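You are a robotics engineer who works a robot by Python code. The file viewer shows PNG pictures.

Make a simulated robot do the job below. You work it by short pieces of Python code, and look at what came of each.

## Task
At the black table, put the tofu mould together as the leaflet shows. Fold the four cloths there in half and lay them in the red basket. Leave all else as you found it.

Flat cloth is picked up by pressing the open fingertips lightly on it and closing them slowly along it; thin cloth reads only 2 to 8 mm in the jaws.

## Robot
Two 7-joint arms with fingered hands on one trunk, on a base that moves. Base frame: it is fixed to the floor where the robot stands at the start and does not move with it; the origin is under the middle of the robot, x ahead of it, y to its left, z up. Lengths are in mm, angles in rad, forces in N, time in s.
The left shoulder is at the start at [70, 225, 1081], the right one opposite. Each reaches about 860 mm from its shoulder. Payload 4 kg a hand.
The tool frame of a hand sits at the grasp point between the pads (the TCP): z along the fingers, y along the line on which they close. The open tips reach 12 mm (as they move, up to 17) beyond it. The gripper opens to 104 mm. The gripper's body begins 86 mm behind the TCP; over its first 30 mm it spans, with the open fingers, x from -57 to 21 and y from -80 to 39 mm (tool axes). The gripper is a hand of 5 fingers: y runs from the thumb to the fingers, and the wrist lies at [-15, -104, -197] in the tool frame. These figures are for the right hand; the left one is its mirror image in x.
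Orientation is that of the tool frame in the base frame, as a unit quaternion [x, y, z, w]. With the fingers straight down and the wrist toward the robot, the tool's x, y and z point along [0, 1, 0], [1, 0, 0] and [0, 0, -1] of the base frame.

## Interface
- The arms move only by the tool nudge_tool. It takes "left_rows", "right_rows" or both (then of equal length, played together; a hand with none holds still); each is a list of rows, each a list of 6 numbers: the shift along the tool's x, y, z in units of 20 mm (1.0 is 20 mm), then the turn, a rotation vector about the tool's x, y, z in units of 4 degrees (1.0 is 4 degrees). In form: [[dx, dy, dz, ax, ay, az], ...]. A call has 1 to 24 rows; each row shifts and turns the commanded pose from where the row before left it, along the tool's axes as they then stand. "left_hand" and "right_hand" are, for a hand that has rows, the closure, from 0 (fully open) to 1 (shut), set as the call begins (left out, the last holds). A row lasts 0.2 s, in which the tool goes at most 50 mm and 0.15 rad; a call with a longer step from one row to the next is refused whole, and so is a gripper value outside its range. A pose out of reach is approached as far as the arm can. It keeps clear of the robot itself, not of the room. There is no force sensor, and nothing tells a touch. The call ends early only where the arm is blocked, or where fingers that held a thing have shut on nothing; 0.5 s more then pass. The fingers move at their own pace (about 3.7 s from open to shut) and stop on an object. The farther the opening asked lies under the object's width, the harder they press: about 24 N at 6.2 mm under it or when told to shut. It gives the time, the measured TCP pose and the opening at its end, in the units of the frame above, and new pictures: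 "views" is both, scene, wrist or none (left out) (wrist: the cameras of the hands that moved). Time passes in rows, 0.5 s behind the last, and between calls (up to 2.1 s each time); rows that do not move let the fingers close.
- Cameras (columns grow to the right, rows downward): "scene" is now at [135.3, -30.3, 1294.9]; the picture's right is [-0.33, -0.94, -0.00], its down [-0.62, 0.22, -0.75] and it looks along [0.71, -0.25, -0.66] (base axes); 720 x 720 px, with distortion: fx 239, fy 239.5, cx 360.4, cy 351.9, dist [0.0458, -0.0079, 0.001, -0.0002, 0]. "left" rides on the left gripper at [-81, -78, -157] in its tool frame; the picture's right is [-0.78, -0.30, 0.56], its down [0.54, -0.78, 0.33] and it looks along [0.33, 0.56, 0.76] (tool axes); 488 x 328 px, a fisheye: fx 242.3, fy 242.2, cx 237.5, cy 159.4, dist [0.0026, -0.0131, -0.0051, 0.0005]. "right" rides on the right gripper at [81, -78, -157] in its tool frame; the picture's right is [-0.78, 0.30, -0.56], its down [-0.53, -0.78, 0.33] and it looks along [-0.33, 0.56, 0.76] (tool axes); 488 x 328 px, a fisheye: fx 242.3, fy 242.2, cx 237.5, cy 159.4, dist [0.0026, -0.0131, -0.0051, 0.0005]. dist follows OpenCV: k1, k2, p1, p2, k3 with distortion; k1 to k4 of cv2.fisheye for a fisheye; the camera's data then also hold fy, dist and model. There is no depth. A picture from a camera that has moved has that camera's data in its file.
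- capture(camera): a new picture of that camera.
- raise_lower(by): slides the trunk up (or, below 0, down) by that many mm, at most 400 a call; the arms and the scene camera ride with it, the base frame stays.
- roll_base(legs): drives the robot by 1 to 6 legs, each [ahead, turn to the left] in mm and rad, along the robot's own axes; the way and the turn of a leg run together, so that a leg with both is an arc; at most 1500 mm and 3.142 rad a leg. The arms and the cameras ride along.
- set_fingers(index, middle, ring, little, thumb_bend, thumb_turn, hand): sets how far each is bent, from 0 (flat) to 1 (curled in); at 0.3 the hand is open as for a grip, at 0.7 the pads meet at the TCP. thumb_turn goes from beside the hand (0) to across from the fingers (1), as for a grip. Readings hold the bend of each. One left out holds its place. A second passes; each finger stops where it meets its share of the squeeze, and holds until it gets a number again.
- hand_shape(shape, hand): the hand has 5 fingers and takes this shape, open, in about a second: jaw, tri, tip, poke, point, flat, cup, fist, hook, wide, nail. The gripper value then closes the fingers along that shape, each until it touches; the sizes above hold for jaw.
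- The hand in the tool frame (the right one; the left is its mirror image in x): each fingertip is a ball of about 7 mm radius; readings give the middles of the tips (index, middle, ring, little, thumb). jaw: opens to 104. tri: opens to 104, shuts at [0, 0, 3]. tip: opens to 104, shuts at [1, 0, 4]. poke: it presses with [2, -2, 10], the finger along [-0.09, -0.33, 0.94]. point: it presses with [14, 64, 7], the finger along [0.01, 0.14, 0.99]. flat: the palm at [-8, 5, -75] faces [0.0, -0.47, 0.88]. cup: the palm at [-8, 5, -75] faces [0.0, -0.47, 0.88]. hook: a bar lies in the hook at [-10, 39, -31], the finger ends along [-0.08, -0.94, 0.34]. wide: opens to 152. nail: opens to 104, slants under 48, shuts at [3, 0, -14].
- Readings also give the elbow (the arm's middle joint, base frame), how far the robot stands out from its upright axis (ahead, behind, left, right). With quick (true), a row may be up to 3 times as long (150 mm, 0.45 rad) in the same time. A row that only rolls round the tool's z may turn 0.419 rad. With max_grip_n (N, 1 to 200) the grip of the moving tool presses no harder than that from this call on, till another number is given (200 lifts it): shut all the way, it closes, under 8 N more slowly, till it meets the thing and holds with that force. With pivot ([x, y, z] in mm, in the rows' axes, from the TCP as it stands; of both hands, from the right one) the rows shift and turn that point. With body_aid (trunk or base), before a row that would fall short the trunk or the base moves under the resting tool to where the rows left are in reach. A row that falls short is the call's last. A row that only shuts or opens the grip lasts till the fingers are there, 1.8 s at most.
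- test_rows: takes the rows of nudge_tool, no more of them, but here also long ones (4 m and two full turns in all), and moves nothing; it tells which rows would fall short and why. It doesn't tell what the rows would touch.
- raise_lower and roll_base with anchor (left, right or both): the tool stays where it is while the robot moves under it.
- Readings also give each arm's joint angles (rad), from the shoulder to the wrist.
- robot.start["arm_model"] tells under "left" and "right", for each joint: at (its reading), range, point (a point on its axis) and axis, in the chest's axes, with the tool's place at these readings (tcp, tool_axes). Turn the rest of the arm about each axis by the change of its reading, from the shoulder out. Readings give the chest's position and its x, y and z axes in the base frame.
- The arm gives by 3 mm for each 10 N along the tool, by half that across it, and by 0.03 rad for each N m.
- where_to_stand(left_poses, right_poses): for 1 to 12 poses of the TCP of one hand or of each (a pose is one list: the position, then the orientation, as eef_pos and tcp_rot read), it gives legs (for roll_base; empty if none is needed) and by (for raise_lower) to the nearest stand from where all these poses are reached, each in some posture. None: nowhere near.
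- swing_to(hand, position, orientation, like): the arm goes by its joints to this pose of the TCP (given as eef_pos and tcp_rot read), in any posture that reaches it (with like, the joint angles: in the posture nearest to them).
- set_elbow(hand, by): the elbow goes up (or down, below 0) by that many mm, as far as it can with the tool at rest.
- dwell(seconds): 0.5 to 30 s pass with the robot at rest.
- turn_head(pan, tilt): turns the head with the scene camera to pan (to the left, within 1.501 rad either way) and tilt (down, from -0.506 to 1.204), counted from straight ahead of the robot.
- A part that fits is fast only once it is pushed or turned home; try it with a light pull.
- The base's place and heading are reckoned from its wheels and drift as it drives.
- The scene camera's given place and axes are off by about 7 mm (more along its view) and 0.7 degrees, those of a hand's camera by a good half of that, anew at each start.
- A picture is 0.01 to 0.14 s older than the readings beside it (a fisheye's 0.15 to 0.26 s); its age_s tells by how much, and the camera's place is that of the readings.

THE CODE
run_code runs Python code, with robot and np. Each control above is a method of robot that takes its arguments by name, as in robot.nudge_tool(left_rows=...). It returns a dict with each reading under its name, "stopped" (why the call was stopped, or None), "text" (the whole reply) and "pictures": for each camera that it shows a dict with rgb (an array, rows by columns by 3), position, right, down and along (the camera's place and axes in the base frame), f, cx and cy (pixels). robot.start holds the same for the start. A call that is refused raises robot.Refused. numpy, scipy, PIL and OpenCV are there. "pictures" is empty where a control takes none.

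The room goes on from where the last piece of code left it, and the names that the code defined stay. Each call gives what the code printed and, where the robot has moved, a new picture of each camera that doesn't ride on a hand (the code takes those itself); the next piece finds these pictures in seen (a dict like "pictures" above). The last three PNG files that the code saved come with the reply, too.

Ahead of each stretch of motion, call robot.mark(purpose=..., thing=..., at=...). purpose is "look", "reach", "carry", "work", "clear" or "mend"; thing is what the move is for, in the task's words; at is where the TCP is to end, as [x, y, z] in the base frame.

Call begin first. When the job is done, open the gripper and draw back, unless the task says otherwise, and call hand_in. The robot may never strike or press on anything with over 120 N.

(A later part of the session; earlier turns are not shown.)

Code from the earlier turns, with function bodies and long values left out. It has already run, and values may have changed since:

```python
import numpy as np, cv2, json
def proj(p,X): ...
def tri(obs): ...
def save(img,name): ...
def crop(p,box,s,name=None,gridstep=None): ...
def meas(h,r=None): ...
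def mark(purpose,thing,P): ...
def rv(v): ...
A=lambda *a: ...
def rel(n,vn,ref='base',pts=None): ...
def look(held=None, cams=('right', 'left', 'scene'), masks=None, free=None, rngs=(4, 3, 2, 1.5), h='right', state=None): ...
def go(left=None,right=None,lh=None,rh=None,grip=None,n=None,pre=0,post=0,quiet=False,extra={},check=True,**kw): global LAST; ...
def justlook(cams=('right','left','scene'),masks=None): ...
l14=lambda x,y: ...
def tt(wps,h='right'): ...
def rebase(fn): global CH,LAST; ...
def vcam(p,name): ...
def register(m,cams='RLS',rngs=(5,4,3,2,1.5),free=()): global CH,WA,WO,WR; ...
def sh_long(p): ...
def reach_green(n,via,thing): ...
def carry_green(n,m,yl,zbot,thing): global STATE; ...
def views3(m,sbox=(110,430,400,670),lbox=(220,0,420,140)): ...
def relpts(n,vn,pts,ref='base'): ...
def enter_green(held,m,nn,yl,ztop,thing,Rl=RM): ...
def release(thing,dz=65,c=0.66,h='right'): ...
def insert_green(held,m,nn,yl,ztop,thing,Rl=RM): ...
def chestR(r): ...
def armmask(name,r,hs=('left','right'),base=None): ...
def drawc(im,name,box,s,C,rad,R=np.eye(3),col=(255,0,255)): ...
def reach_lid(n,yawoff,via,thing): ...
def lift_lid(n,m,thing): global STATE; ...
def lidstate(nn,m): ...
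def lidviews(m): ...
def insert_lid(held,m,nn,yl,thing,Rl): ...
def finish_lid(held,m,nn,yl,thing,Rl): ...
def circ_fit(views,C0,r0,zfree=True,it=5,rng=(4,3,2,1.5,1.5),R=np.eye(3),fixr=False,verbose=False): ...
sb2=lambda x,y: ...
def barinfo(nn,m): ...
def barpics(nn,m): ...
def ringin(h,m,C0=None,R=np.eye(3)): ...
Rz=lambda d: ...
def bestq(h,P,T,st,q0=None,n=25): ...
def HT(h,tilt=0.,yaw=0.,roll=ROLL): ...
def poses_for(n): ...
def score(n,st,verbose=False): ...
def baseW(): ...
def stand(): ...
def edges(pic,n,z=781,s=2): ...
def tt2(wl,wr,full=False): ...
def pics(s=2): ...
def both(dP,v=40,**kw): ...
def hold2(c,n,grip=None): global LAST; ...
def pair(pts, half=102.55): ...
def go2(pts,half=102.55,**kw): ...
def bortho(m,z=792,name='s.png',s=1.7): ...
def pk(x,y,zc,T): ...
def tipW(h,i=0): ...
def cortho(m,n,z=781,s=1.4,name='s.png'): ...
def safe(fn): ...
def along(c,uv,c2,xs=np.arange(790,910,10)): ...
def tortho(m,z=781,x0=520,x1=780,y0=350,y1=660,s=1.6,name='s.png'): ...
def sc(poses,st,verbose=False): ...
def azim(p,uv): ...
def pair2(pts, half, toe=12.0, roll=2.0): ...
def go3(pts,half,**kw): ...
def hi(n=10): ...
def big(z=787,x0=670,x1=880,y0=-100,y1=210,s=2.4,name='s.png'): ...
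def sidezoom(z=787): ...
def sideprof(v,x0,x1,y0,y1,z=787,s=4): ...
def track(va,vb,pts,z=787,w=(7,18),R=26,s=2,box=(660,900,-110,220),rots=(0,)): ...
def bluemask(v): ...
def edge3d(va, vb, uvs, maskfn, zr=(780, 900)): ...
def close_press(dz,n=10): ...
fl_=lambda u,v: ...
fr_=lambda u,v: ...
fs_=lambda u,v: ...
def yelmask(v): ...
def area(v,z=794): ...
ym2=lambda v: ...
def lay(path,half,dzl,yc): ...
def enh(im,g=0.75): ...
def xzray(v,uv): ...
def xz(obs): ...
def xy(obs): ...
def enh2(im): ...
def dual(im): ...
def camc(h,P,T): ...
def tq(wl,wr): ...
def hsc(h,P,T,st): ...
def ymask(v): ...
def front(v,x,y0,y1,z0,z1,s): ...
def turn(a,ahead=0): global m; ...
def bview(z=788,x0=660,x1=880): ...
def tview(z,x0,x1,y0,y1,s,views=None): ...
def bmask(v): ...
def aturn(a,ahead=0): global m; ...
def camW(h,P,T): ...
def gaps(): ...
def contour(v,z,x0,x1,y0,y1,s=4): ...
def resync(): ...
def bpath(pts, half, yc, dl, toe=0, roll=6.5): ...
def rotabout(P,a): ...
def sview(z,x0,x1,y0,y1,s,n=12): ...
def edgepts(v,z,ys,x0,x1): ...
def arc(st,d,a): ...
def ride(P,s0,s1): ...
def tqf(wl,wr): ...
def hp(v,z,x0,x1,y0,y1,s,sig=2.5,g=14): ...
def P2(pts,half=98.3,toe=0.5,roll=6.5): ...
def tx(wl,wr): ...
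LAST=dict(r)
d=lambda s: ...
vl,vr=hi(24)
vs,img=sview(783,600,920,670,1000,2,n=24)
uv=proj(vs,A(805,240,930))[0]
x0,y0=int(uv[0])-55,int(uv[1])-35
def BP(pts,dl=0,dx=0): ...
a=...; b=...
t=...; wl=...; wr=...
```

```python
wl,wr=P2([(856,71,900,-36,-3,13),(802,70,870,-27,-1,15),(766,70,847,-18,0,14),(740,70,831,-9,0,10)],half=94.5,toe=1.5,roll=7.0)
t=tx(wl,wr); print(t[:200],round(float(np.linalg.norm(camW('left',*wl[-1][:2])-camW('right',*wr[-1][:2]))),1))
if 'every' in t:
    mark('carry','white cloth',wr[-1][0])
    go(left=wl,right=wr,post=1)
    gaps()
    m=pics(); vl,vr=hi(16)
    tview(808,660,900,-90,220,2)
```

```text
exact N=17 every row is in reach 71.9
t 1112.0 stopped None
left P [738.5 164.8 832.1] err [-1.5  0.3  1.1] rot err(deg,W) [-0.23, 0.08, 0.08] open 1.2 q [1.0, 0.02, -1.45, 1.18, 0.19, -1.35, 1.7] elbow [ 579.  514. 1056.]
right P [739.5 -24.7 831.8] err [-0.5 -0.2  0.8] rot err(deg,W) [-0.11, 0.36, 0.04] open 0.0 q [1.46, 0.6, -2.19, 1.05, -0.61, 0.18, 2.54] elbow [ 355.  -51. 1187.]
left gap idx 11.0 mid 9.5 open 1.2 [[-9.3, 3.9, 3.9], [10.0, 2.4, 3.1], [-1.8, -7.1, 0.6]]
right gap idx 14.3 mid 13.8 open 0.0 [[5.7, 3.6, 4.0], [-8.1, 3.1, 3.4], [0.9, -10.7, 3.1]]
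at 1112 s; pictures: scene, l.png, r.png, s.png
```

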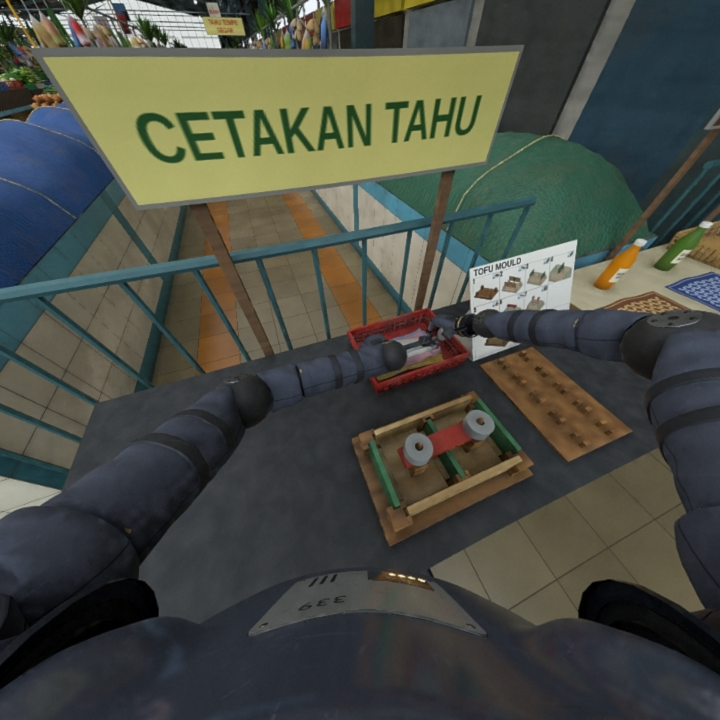

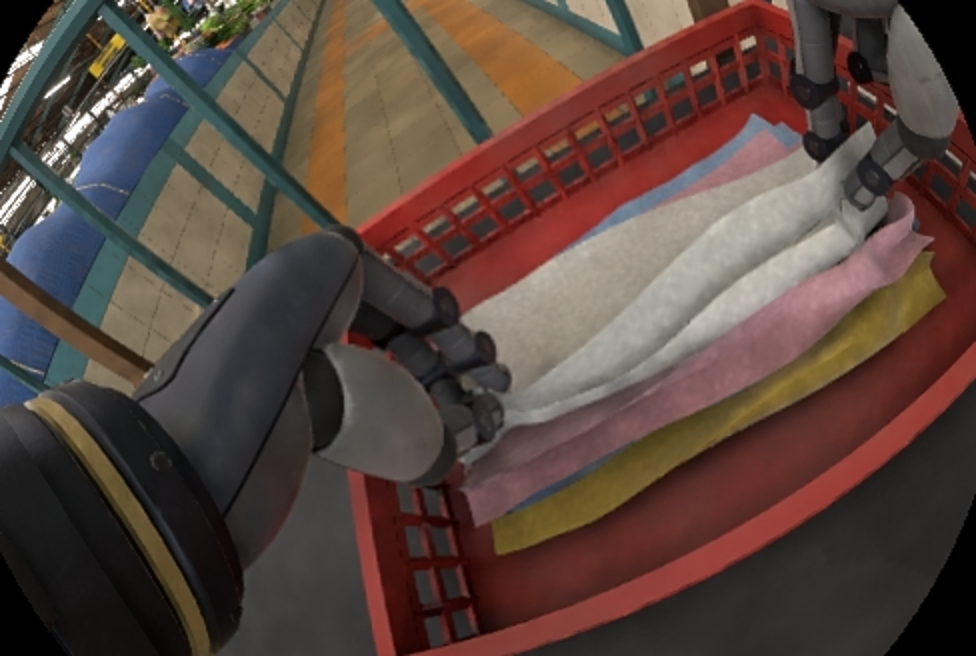

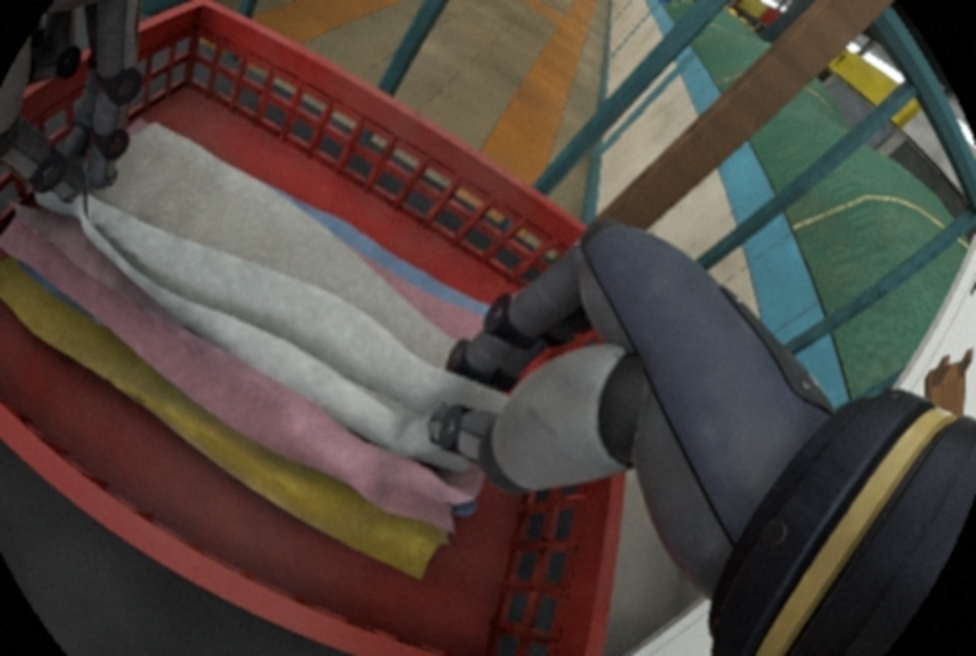

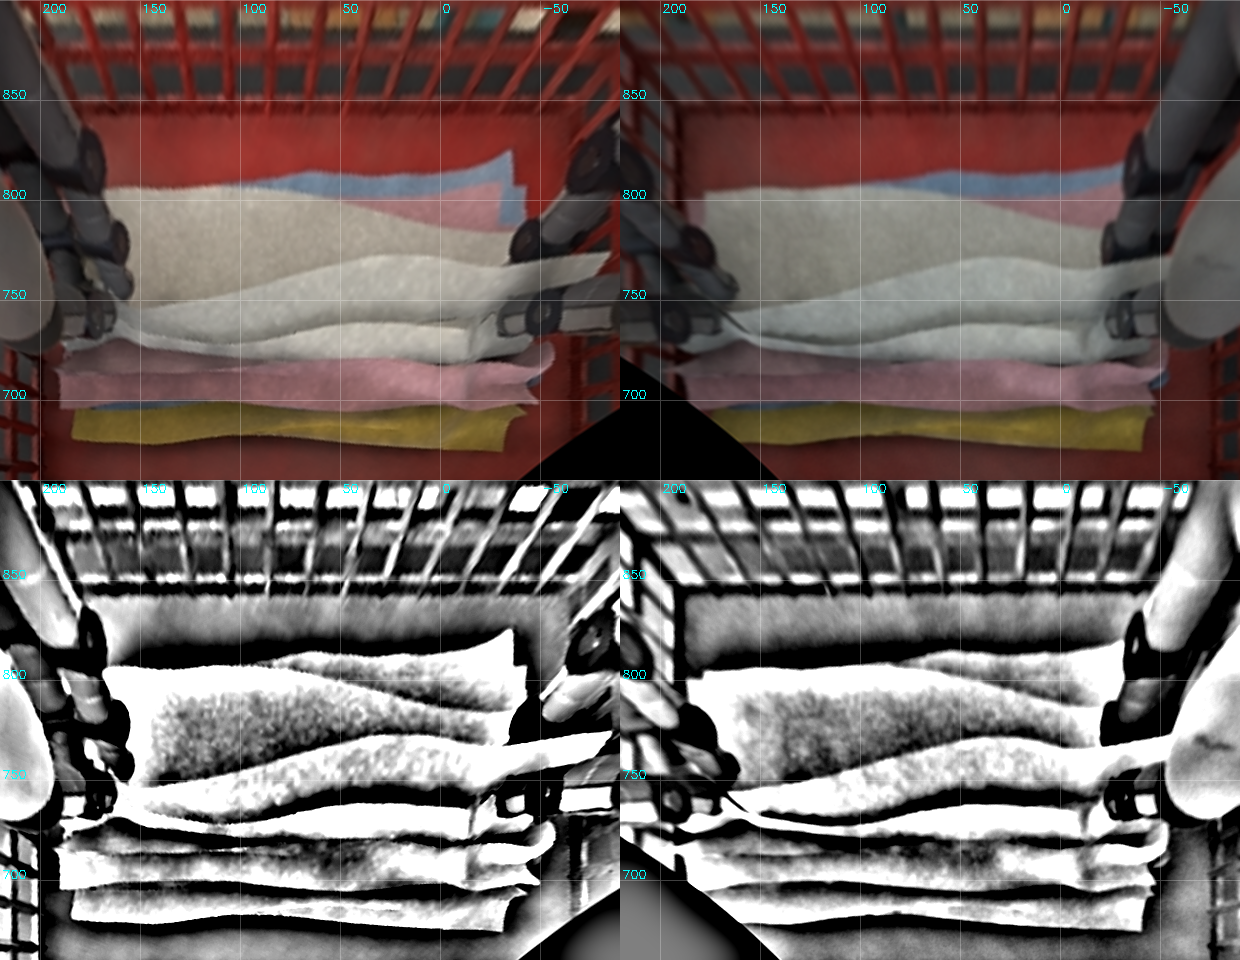

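```python
TL=HT('left',-9,-1.5,7); TR=HT('right',-9,1.5,7)
wl=[(A(733,165,828),TL,4),(A(702,165,831),TL,5)]; wr=[(A(733,-25,827),TR,4),(A(698,-25,830),TR,5)]
up=([(A(703,166,856),TL,10),(A(722,170,905),HT('left',-16,-1.5,7),16)],[(A(700,-26,855),TR,10),(A(722,-32,903),HT('right',-16,1.5,7),16)])
print(tx(wl+up[0],wr+up[1])[:200])
mark('clear','white cloth',A(722,-32,903))
go(left=wl[:1],right=wr[:1],quiet=True)
go(left=wl[1:],right=wr[1:],lh=0.72,rh=0.72,n=8,ease=False,quiet=True)
go(left=up[0],right=up[1],post=1)
m=pics(); vl,vr=hi(16)
tview(812,650,890,-90,220,2)
```

```text
exact N=16 every row is in reach
t 1117.7 stopped None
left P [720.8 170.9 906.1] err [-1.2  0.9  1.1] rot err(deg,W) [-0.18, 0.05, 0.03] open 29.3 q [1.06, 0.06, -1.44, 1.43, 0.12, -1.57, 1.71] elbow [ 594.  524. 1071.]
right P [720.9 -32.5 903.8] err [-1.1 -0.5  0.8] rot err(deg,W) [-0.02, 0.16, 0.06] open 29.0 q [1.63, 0.77, -2.25, 1.33, -0.6, 0.05, 2.51] elbow [ 309.  -82. 1234.]
at 1118 s; pictures: scene, l.png, r.png, s.png
```

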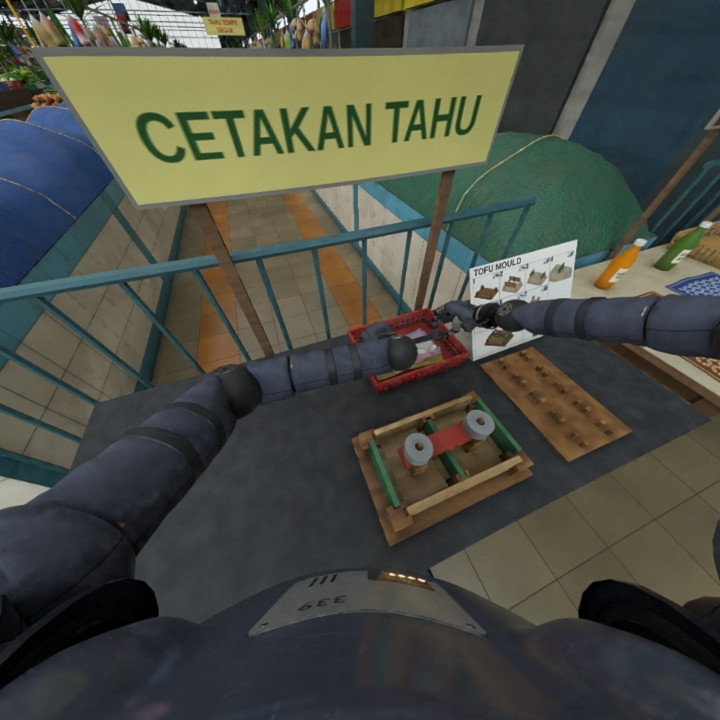

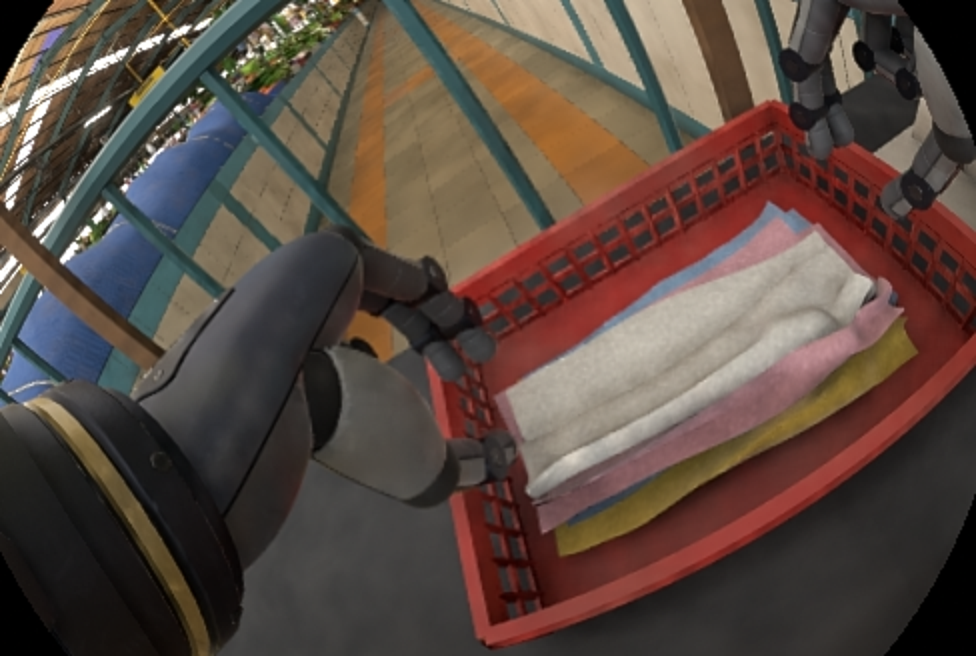

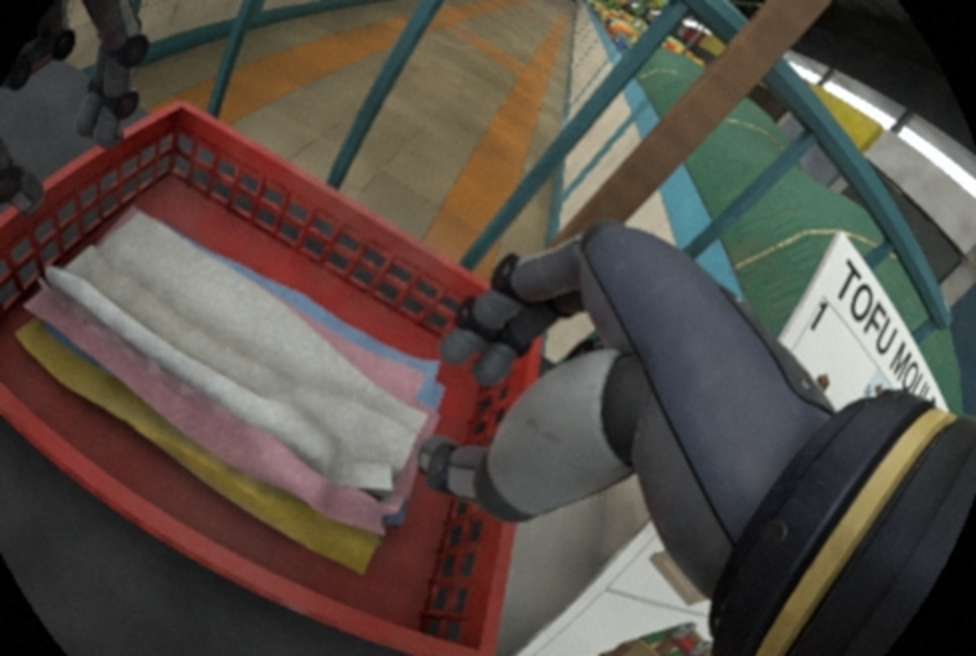

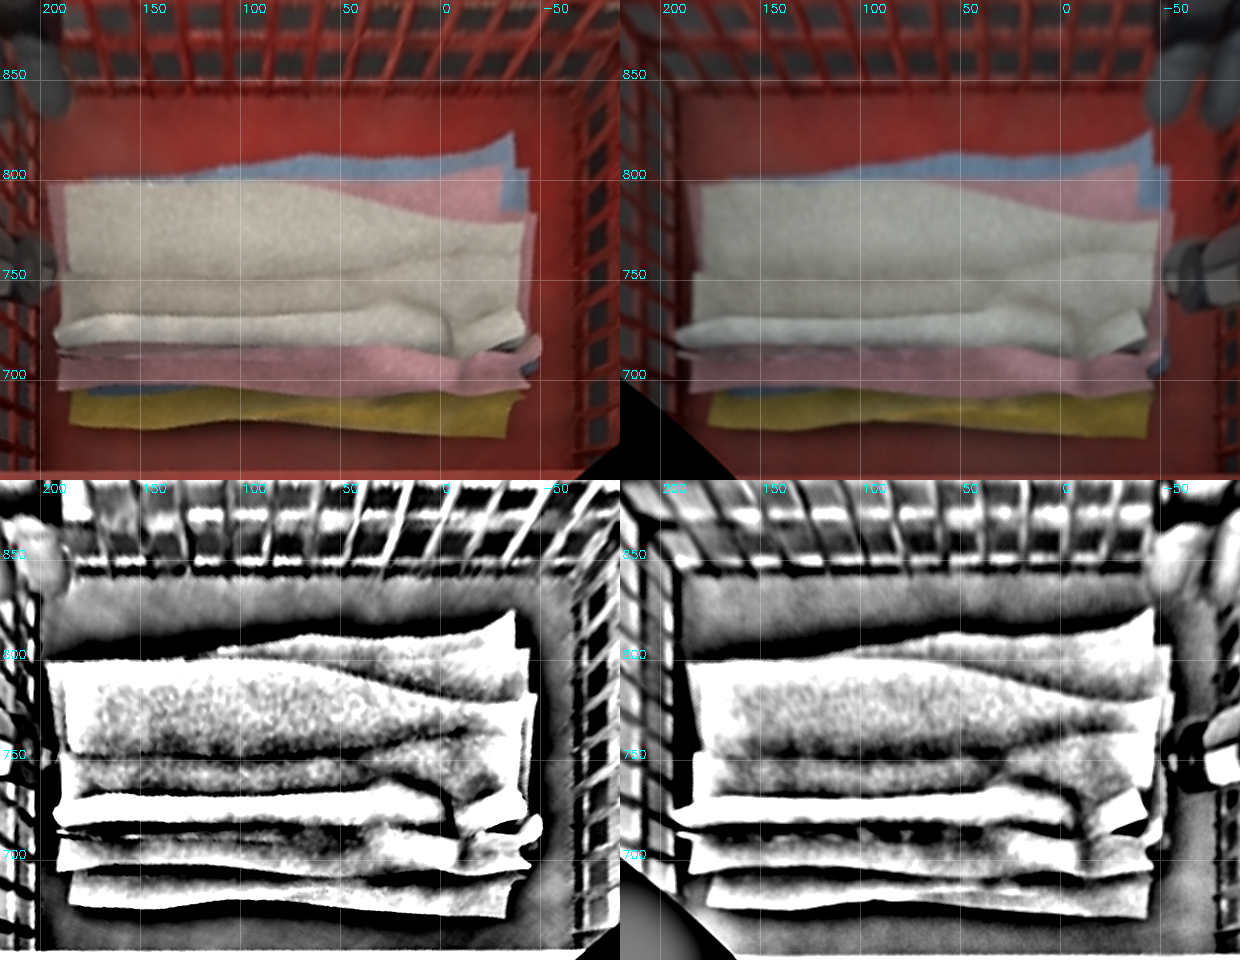

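```python
m=pics(); vl,vr=hi(10)
save(enh(crop(vl,(0,0,488,328),2.2)),'l.png'); save(enh(crop(vr,(0,0,488,328),2.2)),'r.png')
vs,img=sview(825,620,920,-130,260,2.4); save(img,'s.png')
print(meas('left')[0],meas('right')[0], vs['position'], vl['position'], vr['position'])
```

```text
[720.8 170.9 906.1] [720.9 -32.5 903.8] [ 304.   394.1 1428.4] [ 593.9  111.  1045.2] [ 601.3   21.4 1040. ]
at 1118 s; pictures: l.png, r.png, s.png
```

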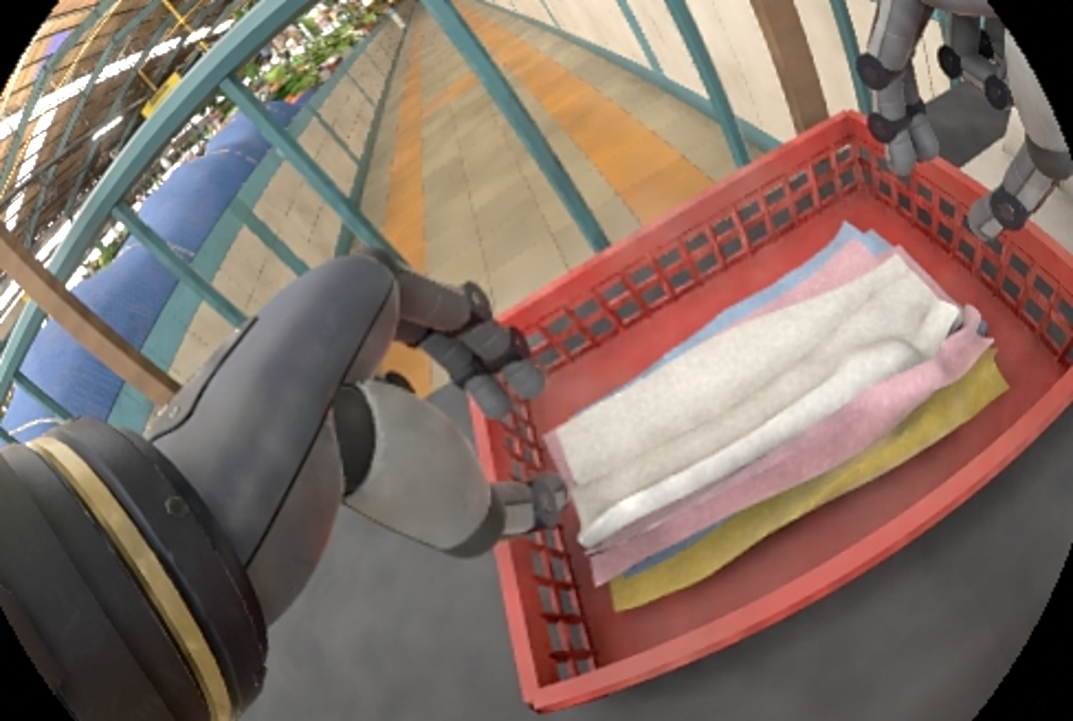

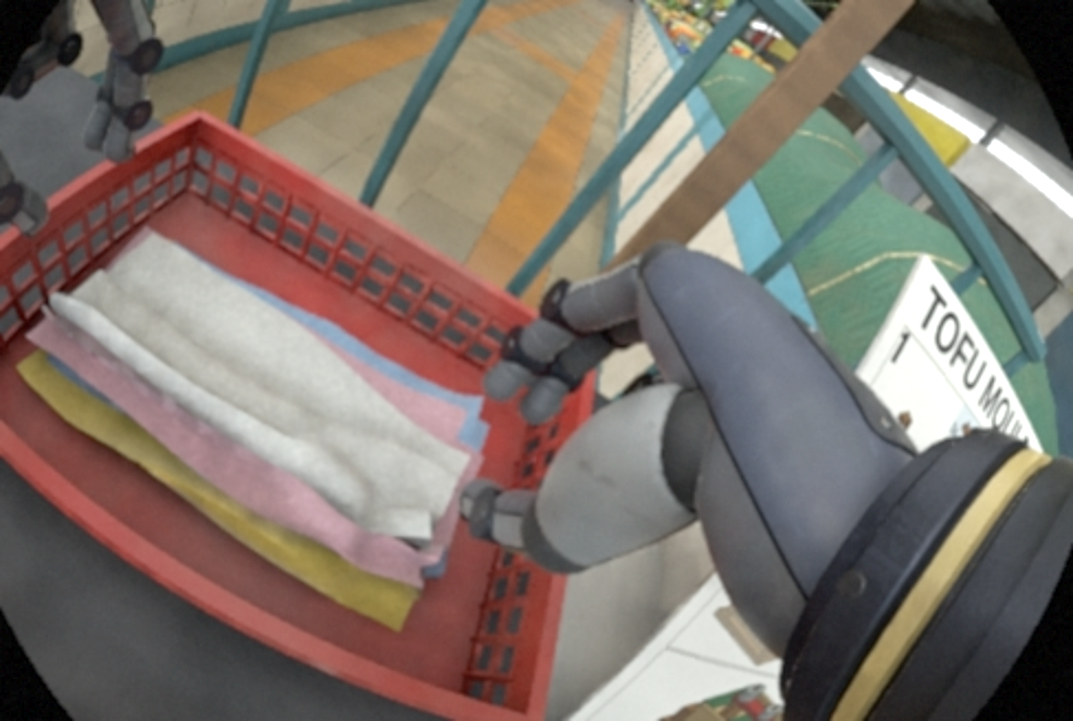

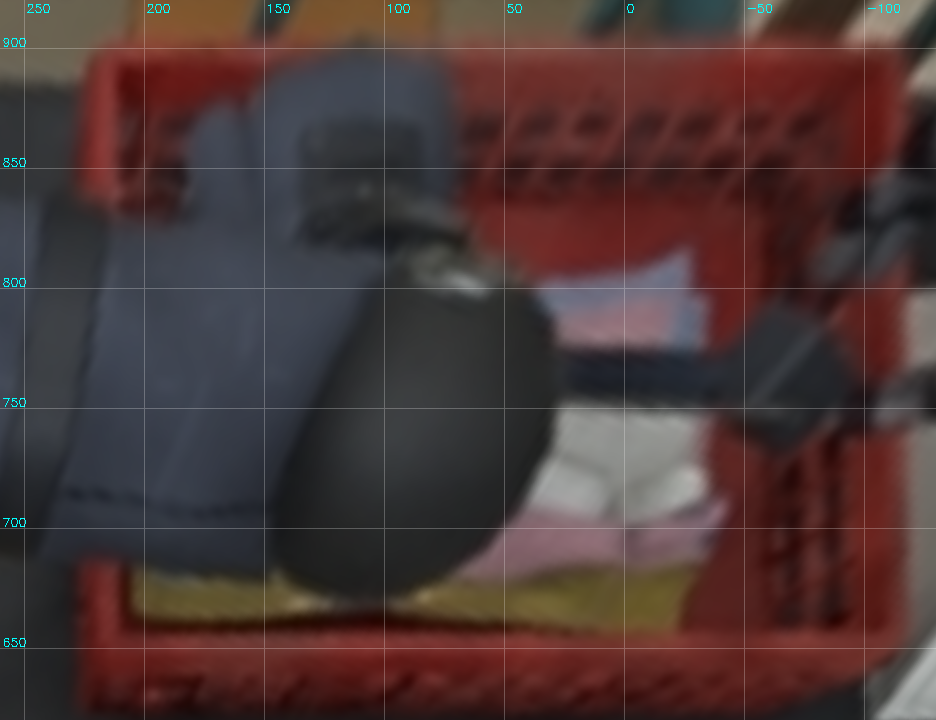

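```python
vl,vr=hi(30)
def st(im,lo=60,hi_=235,g=1.6): return (255*np.clip((im.astype(float)-lo)/(hi_-lo),0,1)**g).astype(np.uint8)
a=crop(vl,(235,165,325,275),8,gridstep=10); b=crop(vl,(370,95,460,205),8,gridstep=10)
save(np.hstack([a,b]),'l.png')
a=crop(vr,(5,95,95,205),8,gridstep=10); b=crop(vr,(140,165,230,275),8,gridstep=10)
save(np.hstack([a,b]),'r.png')
tview(822,670,850,-70,220,2.6)
```

```text
at 1118 s; pictures: l.png, r.png, s.png
```

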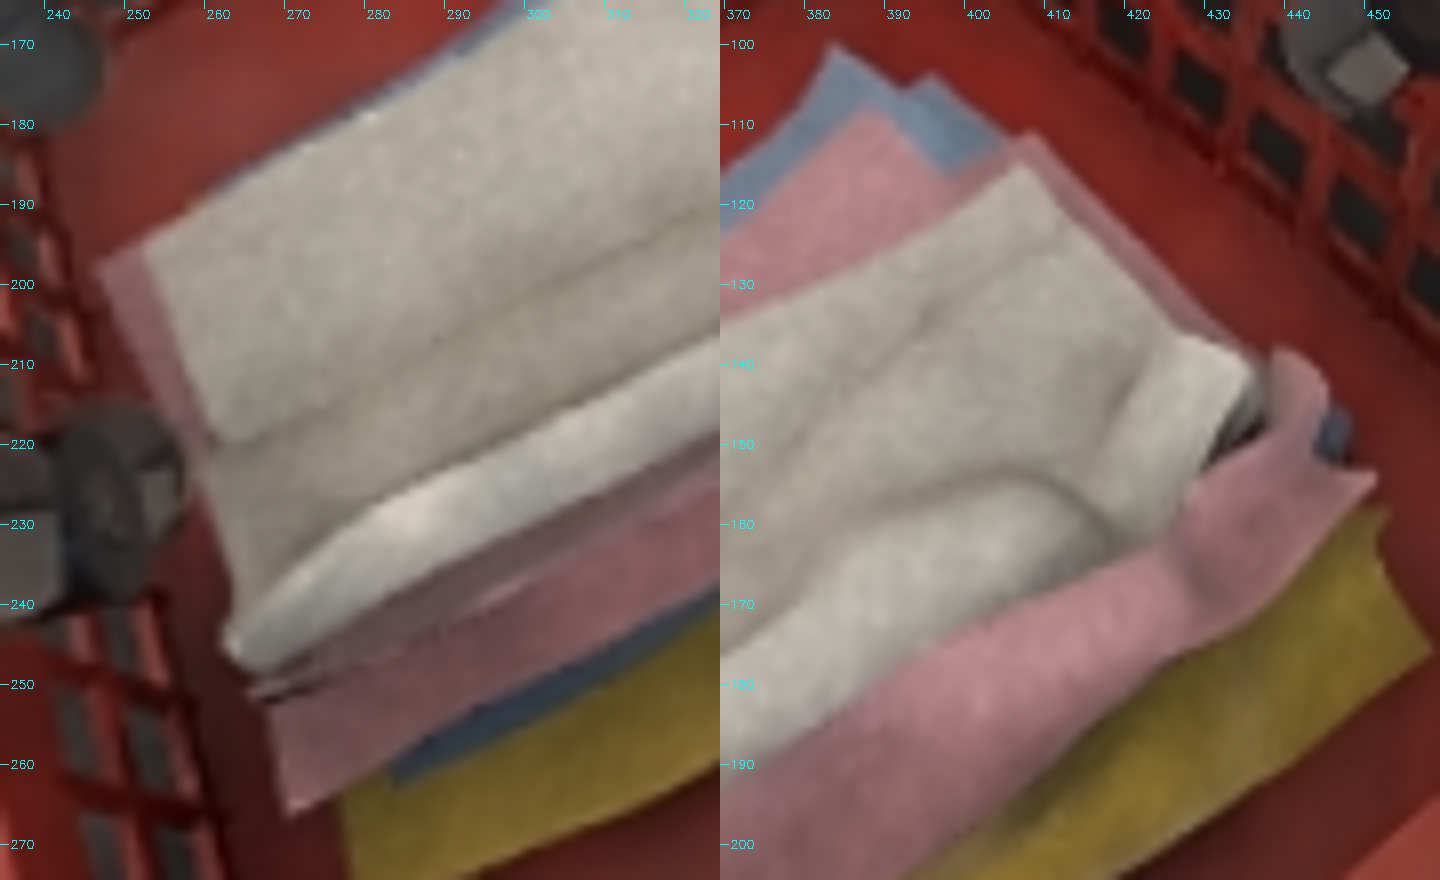

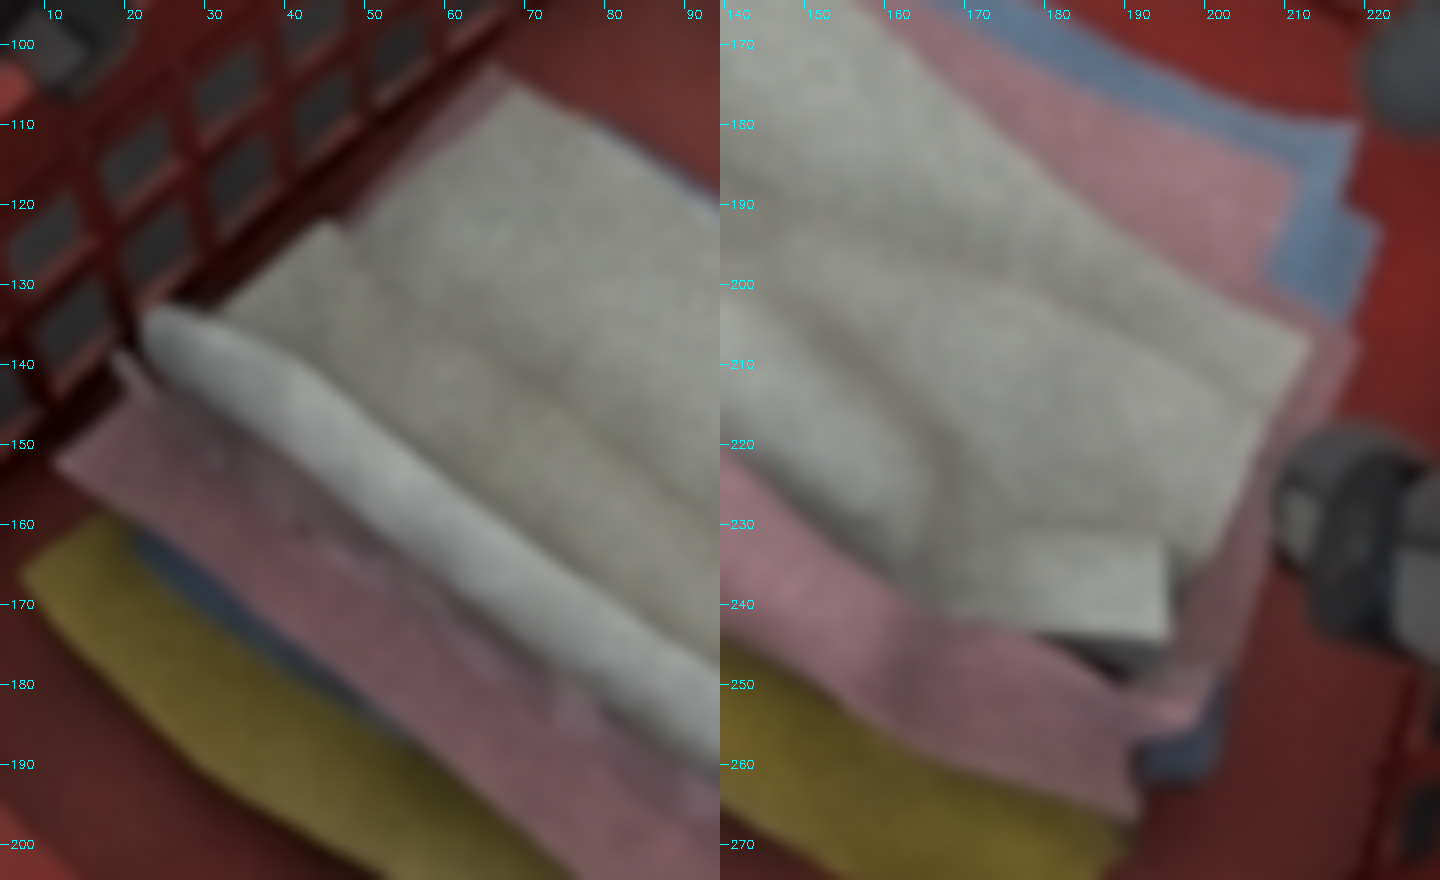

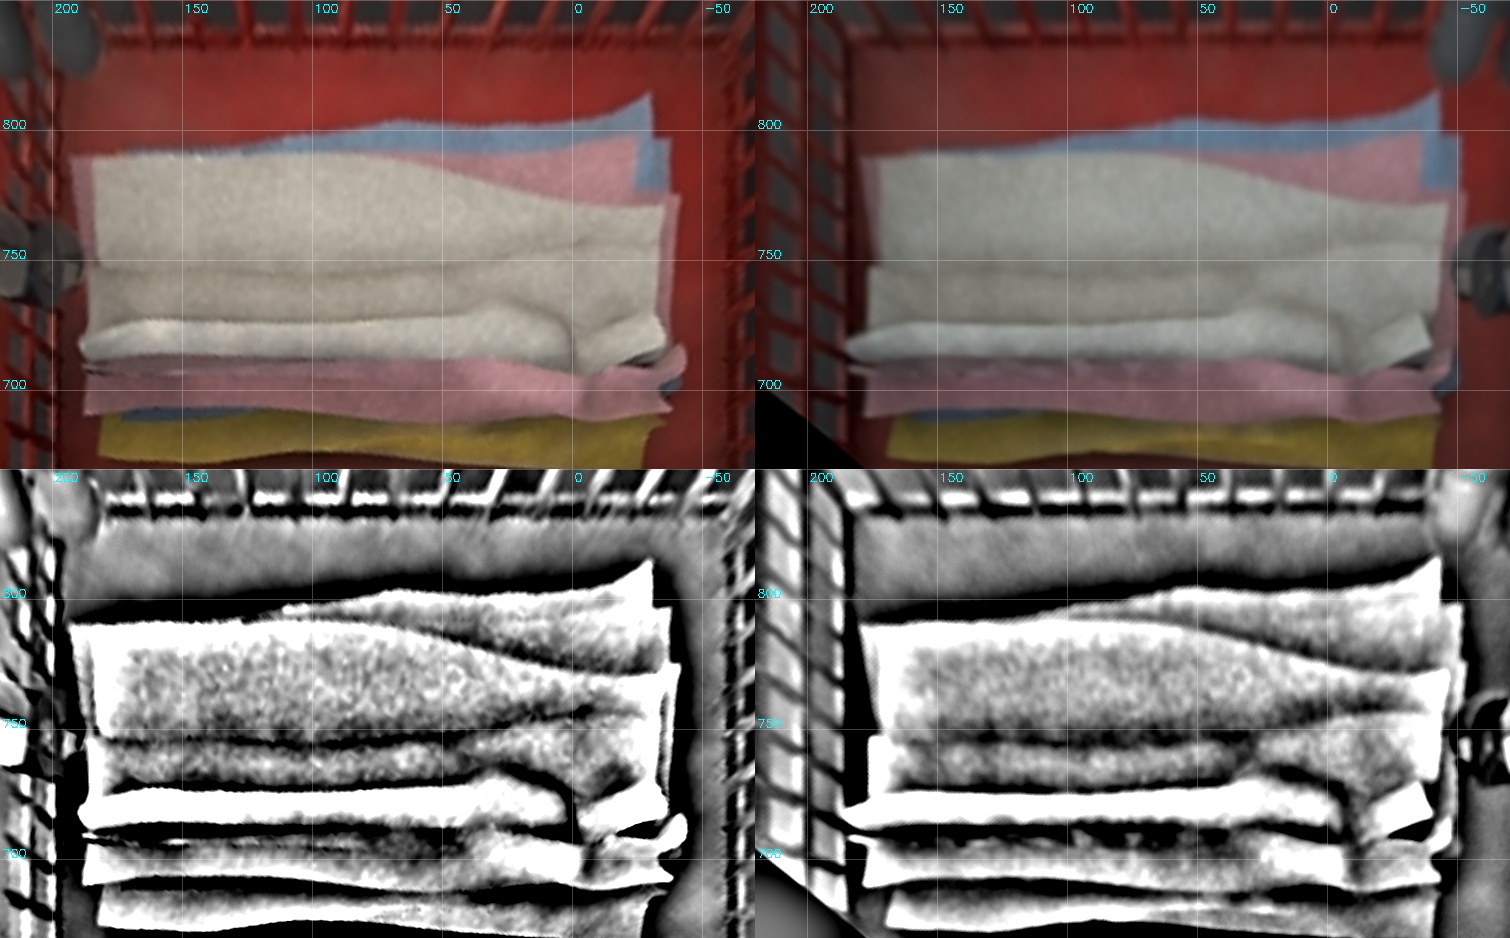

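```python
pts={'L hem':((252.3,195.8),(68.3,105.3)),'L backtip':((260,220.5),(45.5,122)),'L ridge end':((262.3,245),(22.5,134.5)),'L pink lip':((265.5,251),(18.5,138.5)),'L pink crease':((270.2,266.3),(11.3,152.3)),'L pink hem':((246.3,197.7),(66,102.3)),
'R hem':((407.3,115),(213,207.3)),'R backtip':((414,124),(207,216)),'R flap a':((426,136),(195,232)),'R flap b':((435.5,140.5),(195.5,244)),'R pink crease':((451.3,153.7),(192,266.5)),'R pink lip':((444.5,143),(199,254)),'R pink hem top':((408.5,111),(219.3,207.3)),'R pink hem bot':((388,107.5),(211,186.5)),'blue':((383.7,100),(219.3,180)),'yellow L':((279,277),(7.3,166.3))}
for k,(a,b) in pts.items():
    X,e=tri([(vl,np.array(a)),(vr,np.array(b))]); print(k,X.round(1),e)
# dense stereo along the cloth for the height profile
def hprof(y0,y1,xs,zs):
    ys=np.arange(y0,y1,1.); out=[]
    for x in xs:
        sc_=[]
        for z in zs:
            X,Y=np.meshgrid(np.arange(x-3,x+3.1,1),ys); P=np.c_[X.ravel(),Y.ravel(),np.full(X.size,z)]
            I=[]
            for v in (vl,vr):
                uv=proj(v,P).astype(np.float32); g=cv2.remap(v['rgb'].astype(np.float32).mean(2),uv[None,:,0],uv[None,:,1],cv2.INTER_LINEAR)[0]; I.append((g-g.mean())/(g.std()+1e-6))
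            sc_.append((I[0]*I[1]).mean())
        out.append((x,zs[int(np.argmax(sc_))],round(max(sc_),2)))
    return out
print(hprof(-30,40,np.arange(695,790,6),np.arange(795,850,1.)))
```

```text
L hem [814.4 195.  791.3] [array([0.1, 0.1]), array([ 0.1, -0.1])]
L backtip [762.8 191.4 800.7] [array([0.3, 0.6]), array([ 0.3, -0.6])]
L ridge end [722.5 193.5 811.4] [array([0.6, 1.1]), array([ 0.6, -1.1])]
L pink lip [713.2 191.2 813.7] [array([0.3, 0.6]), array([ 0.3, -0.6])]
L pink crease [701.5 197.1 795.7] [array([0.3, 0.6]), array([ 0.3, -0.6])]
L pink hem [822.7 207.  784.4] [array([0.1, 0.1]), array([ 0.1, -0.2])]
R hem [794.8 -55.  791.8] [array([-0., -0.]), array([-0.,  0.])]
R backtip [775.8 -50.6 792.9] [array([-0.3, -0.5]), array([-0.3,  0.6])]
R flap a [737.8 -38.5 809.6] [array([0.1, 0.1]), array([ 0.1, -0.2])]
R flap b [724.6 -43.5 809.5] [array([0.2, 0.3]), array([ 0.2, -0.4])]
R pink crease [699.4 -48.6 806.4] [array([0.2, 0.2]), array([ 0.1, -0.3])]
R pink lip [715.3 -51.  808.6] [array([0., 0.]), array([ 0., -0.])]
R pink hem top [803.3 -65.  787.4] [array([-0.1, -0.1]), array([-0.1,  0.1])]
R pink hem bot [825.6 -42.7 792.3] [array([0.1, 0.2]), array([ 0.1, -0.2])]
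blue [850.9 -53.1 785.3] [array([-0.1, -0.2]), array([-0.1,  0.2])]
yellow L [688.3 193.9 785.8] [array([0.4, 0.7]), array([ 0.4, -0.7])]
[(np.int64(695), np.float64(812.0), np.float32(0.89)), (np.int64(701), np.float64(812.0), np.float32(0.96)), (np.int64(707), np.float64(811.0), np.float32(0.96)), (np.int64(713), np.float64(809.0), np.float32(0.85)), (np.int64(719), np.float64(806.0), np.float32(0.69)), (np.int64(725), np.float64(803.0), np.float32(0.83)), (np.int64(731), np.float64(805.0), np.float32(0.91)), (np.int64(737), np.float64(800.0), np.float32(0.93)), (np.int64(743), np.float64(795.0), np.float32(0.84)), (np.int64(749), np.float64(802.0), np.float32(0.78)), (np.int64(755), np.float64(796.0), np.float32(0.78)), (np.int64(761), np.float64(836.0), np.float32(0.82)), (np.int64(767), np.float64(828.0), np.float32(0.83)), (np.int64(773), np.float64(806.0), np.float32(0.87)), (np.int64(779), np.float64(797.0), np.float32(0.9)), (np.int64(785), np.float64(795.0), np.float32(0.9))]
at 1118 s; pictures: none, as the robot has not moved
```

```python
for h in ('left','right'): print(h,LAST[h+'_fingertips'],LAST[h+'_opening'])
for t in (-3,-6,-9):
    wl=[(A(729,166,850),HT('left',t-3,0,7),30),(A(729,166,815),HT('left',t,0,7),15)]
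    wr=[(A(731,-28,850),HT('right',t-3,0,7.5),30),(A(731,-28,815),HT('right',t,0,7.5),15)]
    print(t,tx(wl,wr))
P,T=A(729,166,815),HT('left',-3,0,7)
print([(P+T@np.array(f)).round(1) for f in LAST['left_fingertips']],camW('left',P,T))
P,T=A(731,-28,815),HT('right',-6,0,7.5)
print([(P+T@np.array(f)).round(1) for f in LAST['right_fingertips']],camW('right',P,T))
```

```text
left [[-9.3, 21.7, 3.8], [9.0, 21.3, 3.7], [25.4, -6.8, -55.7], [37.2, -7.7, -62.1], [0.4, -23.7, 2.8]] 29.3
right [[9.1, 21.3, 3.8], [-9.4, 21.0, 4.0], [-24.4, -7.1, -56.3], [-36.5, -7.9, -61.7], [0.2, -21.6, 3.5]] 29.0
-3 exact N=6 every row is in reach
-6 exact N=6 every row is in reach
-9 exact N=6 every row is in reach
[array([750.8, 156.3, 813.5]), array([750.5, 174.5, 811.4]), array([719.5, 198. , 866.8]), array([718.3, 210.5, 871.6]), array([705.5, 166.1, 810.9])] [642.4 104.7 976.4]
[array([752.5, -18.5, 814.7]), array([752.4, -36.8, 812. ]), array([718.4, -59.5, 866.6]), array([717.2, -72.2, 870.3]), array([709.9, -27.3, 809.3])] [636.1  31.8 972.2]
at 1118 s; pictures: scene
```

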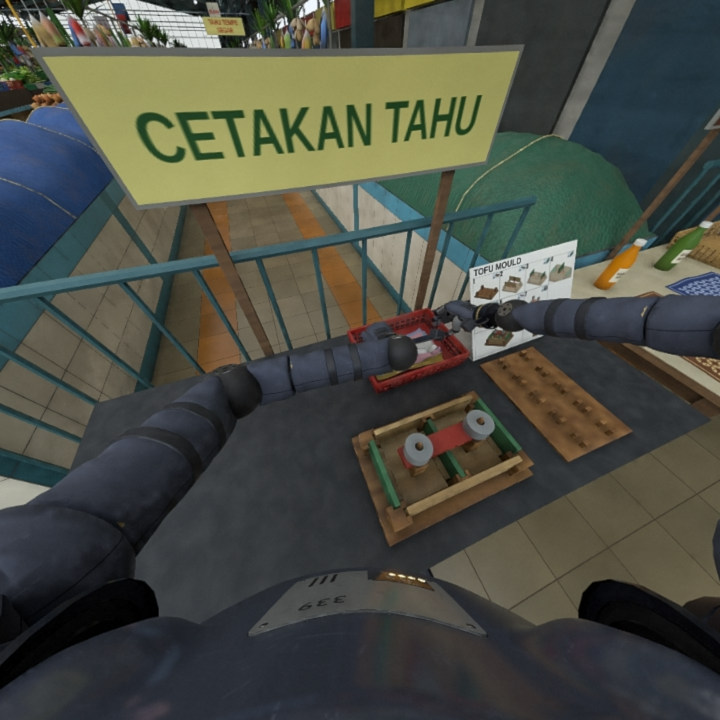

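```python
mark('mend','white cloth',A(730,166,815))
wl=[(A(730,166,842),HT('left',-3,0,7),25)]
wr=[(A(731,-28,848),HT('right',-4,0,7.5),25)]
print(tx(wl,wr))
safe(lambda: go(left=wl,right=wr,lh=0.82,rh=0.80,n=4,quiet=True))
for h in ('left','right'): print(h,meas(h)[0].round(1),[tipW(h,i).round(1) for i in (0,1,4)])
m=pics(); vl,vr=hi(16)
save(enh(crop(vl,(0,0,488,328),2.6)),'l.png'); save(enh(crop(vr,(0,0,488,328),2.6)),'r.png')
tview(815,670,850,-70,220,2.6); print(vl['position'],vr['position'])
```

```text
exact N=4 every row is in reach
left [728.  166.6 843.1] [array([744. , 158.8, 841.1]), array([744.4, 174.9, 839. ]), array([711.4, 166.6, 839.5])]
right [729.8 -27.8 849.4] [array([746.3, -18.2, 847.4]), array([746.8, -36.6, 845.3]), array([712.5, -27.8, 845.6])]
[ 637.   103.2 1006.8] [ 642.1   27.5 1007.5]
at 1119 s; pictures: scene, l.png, r.png, s.png
```

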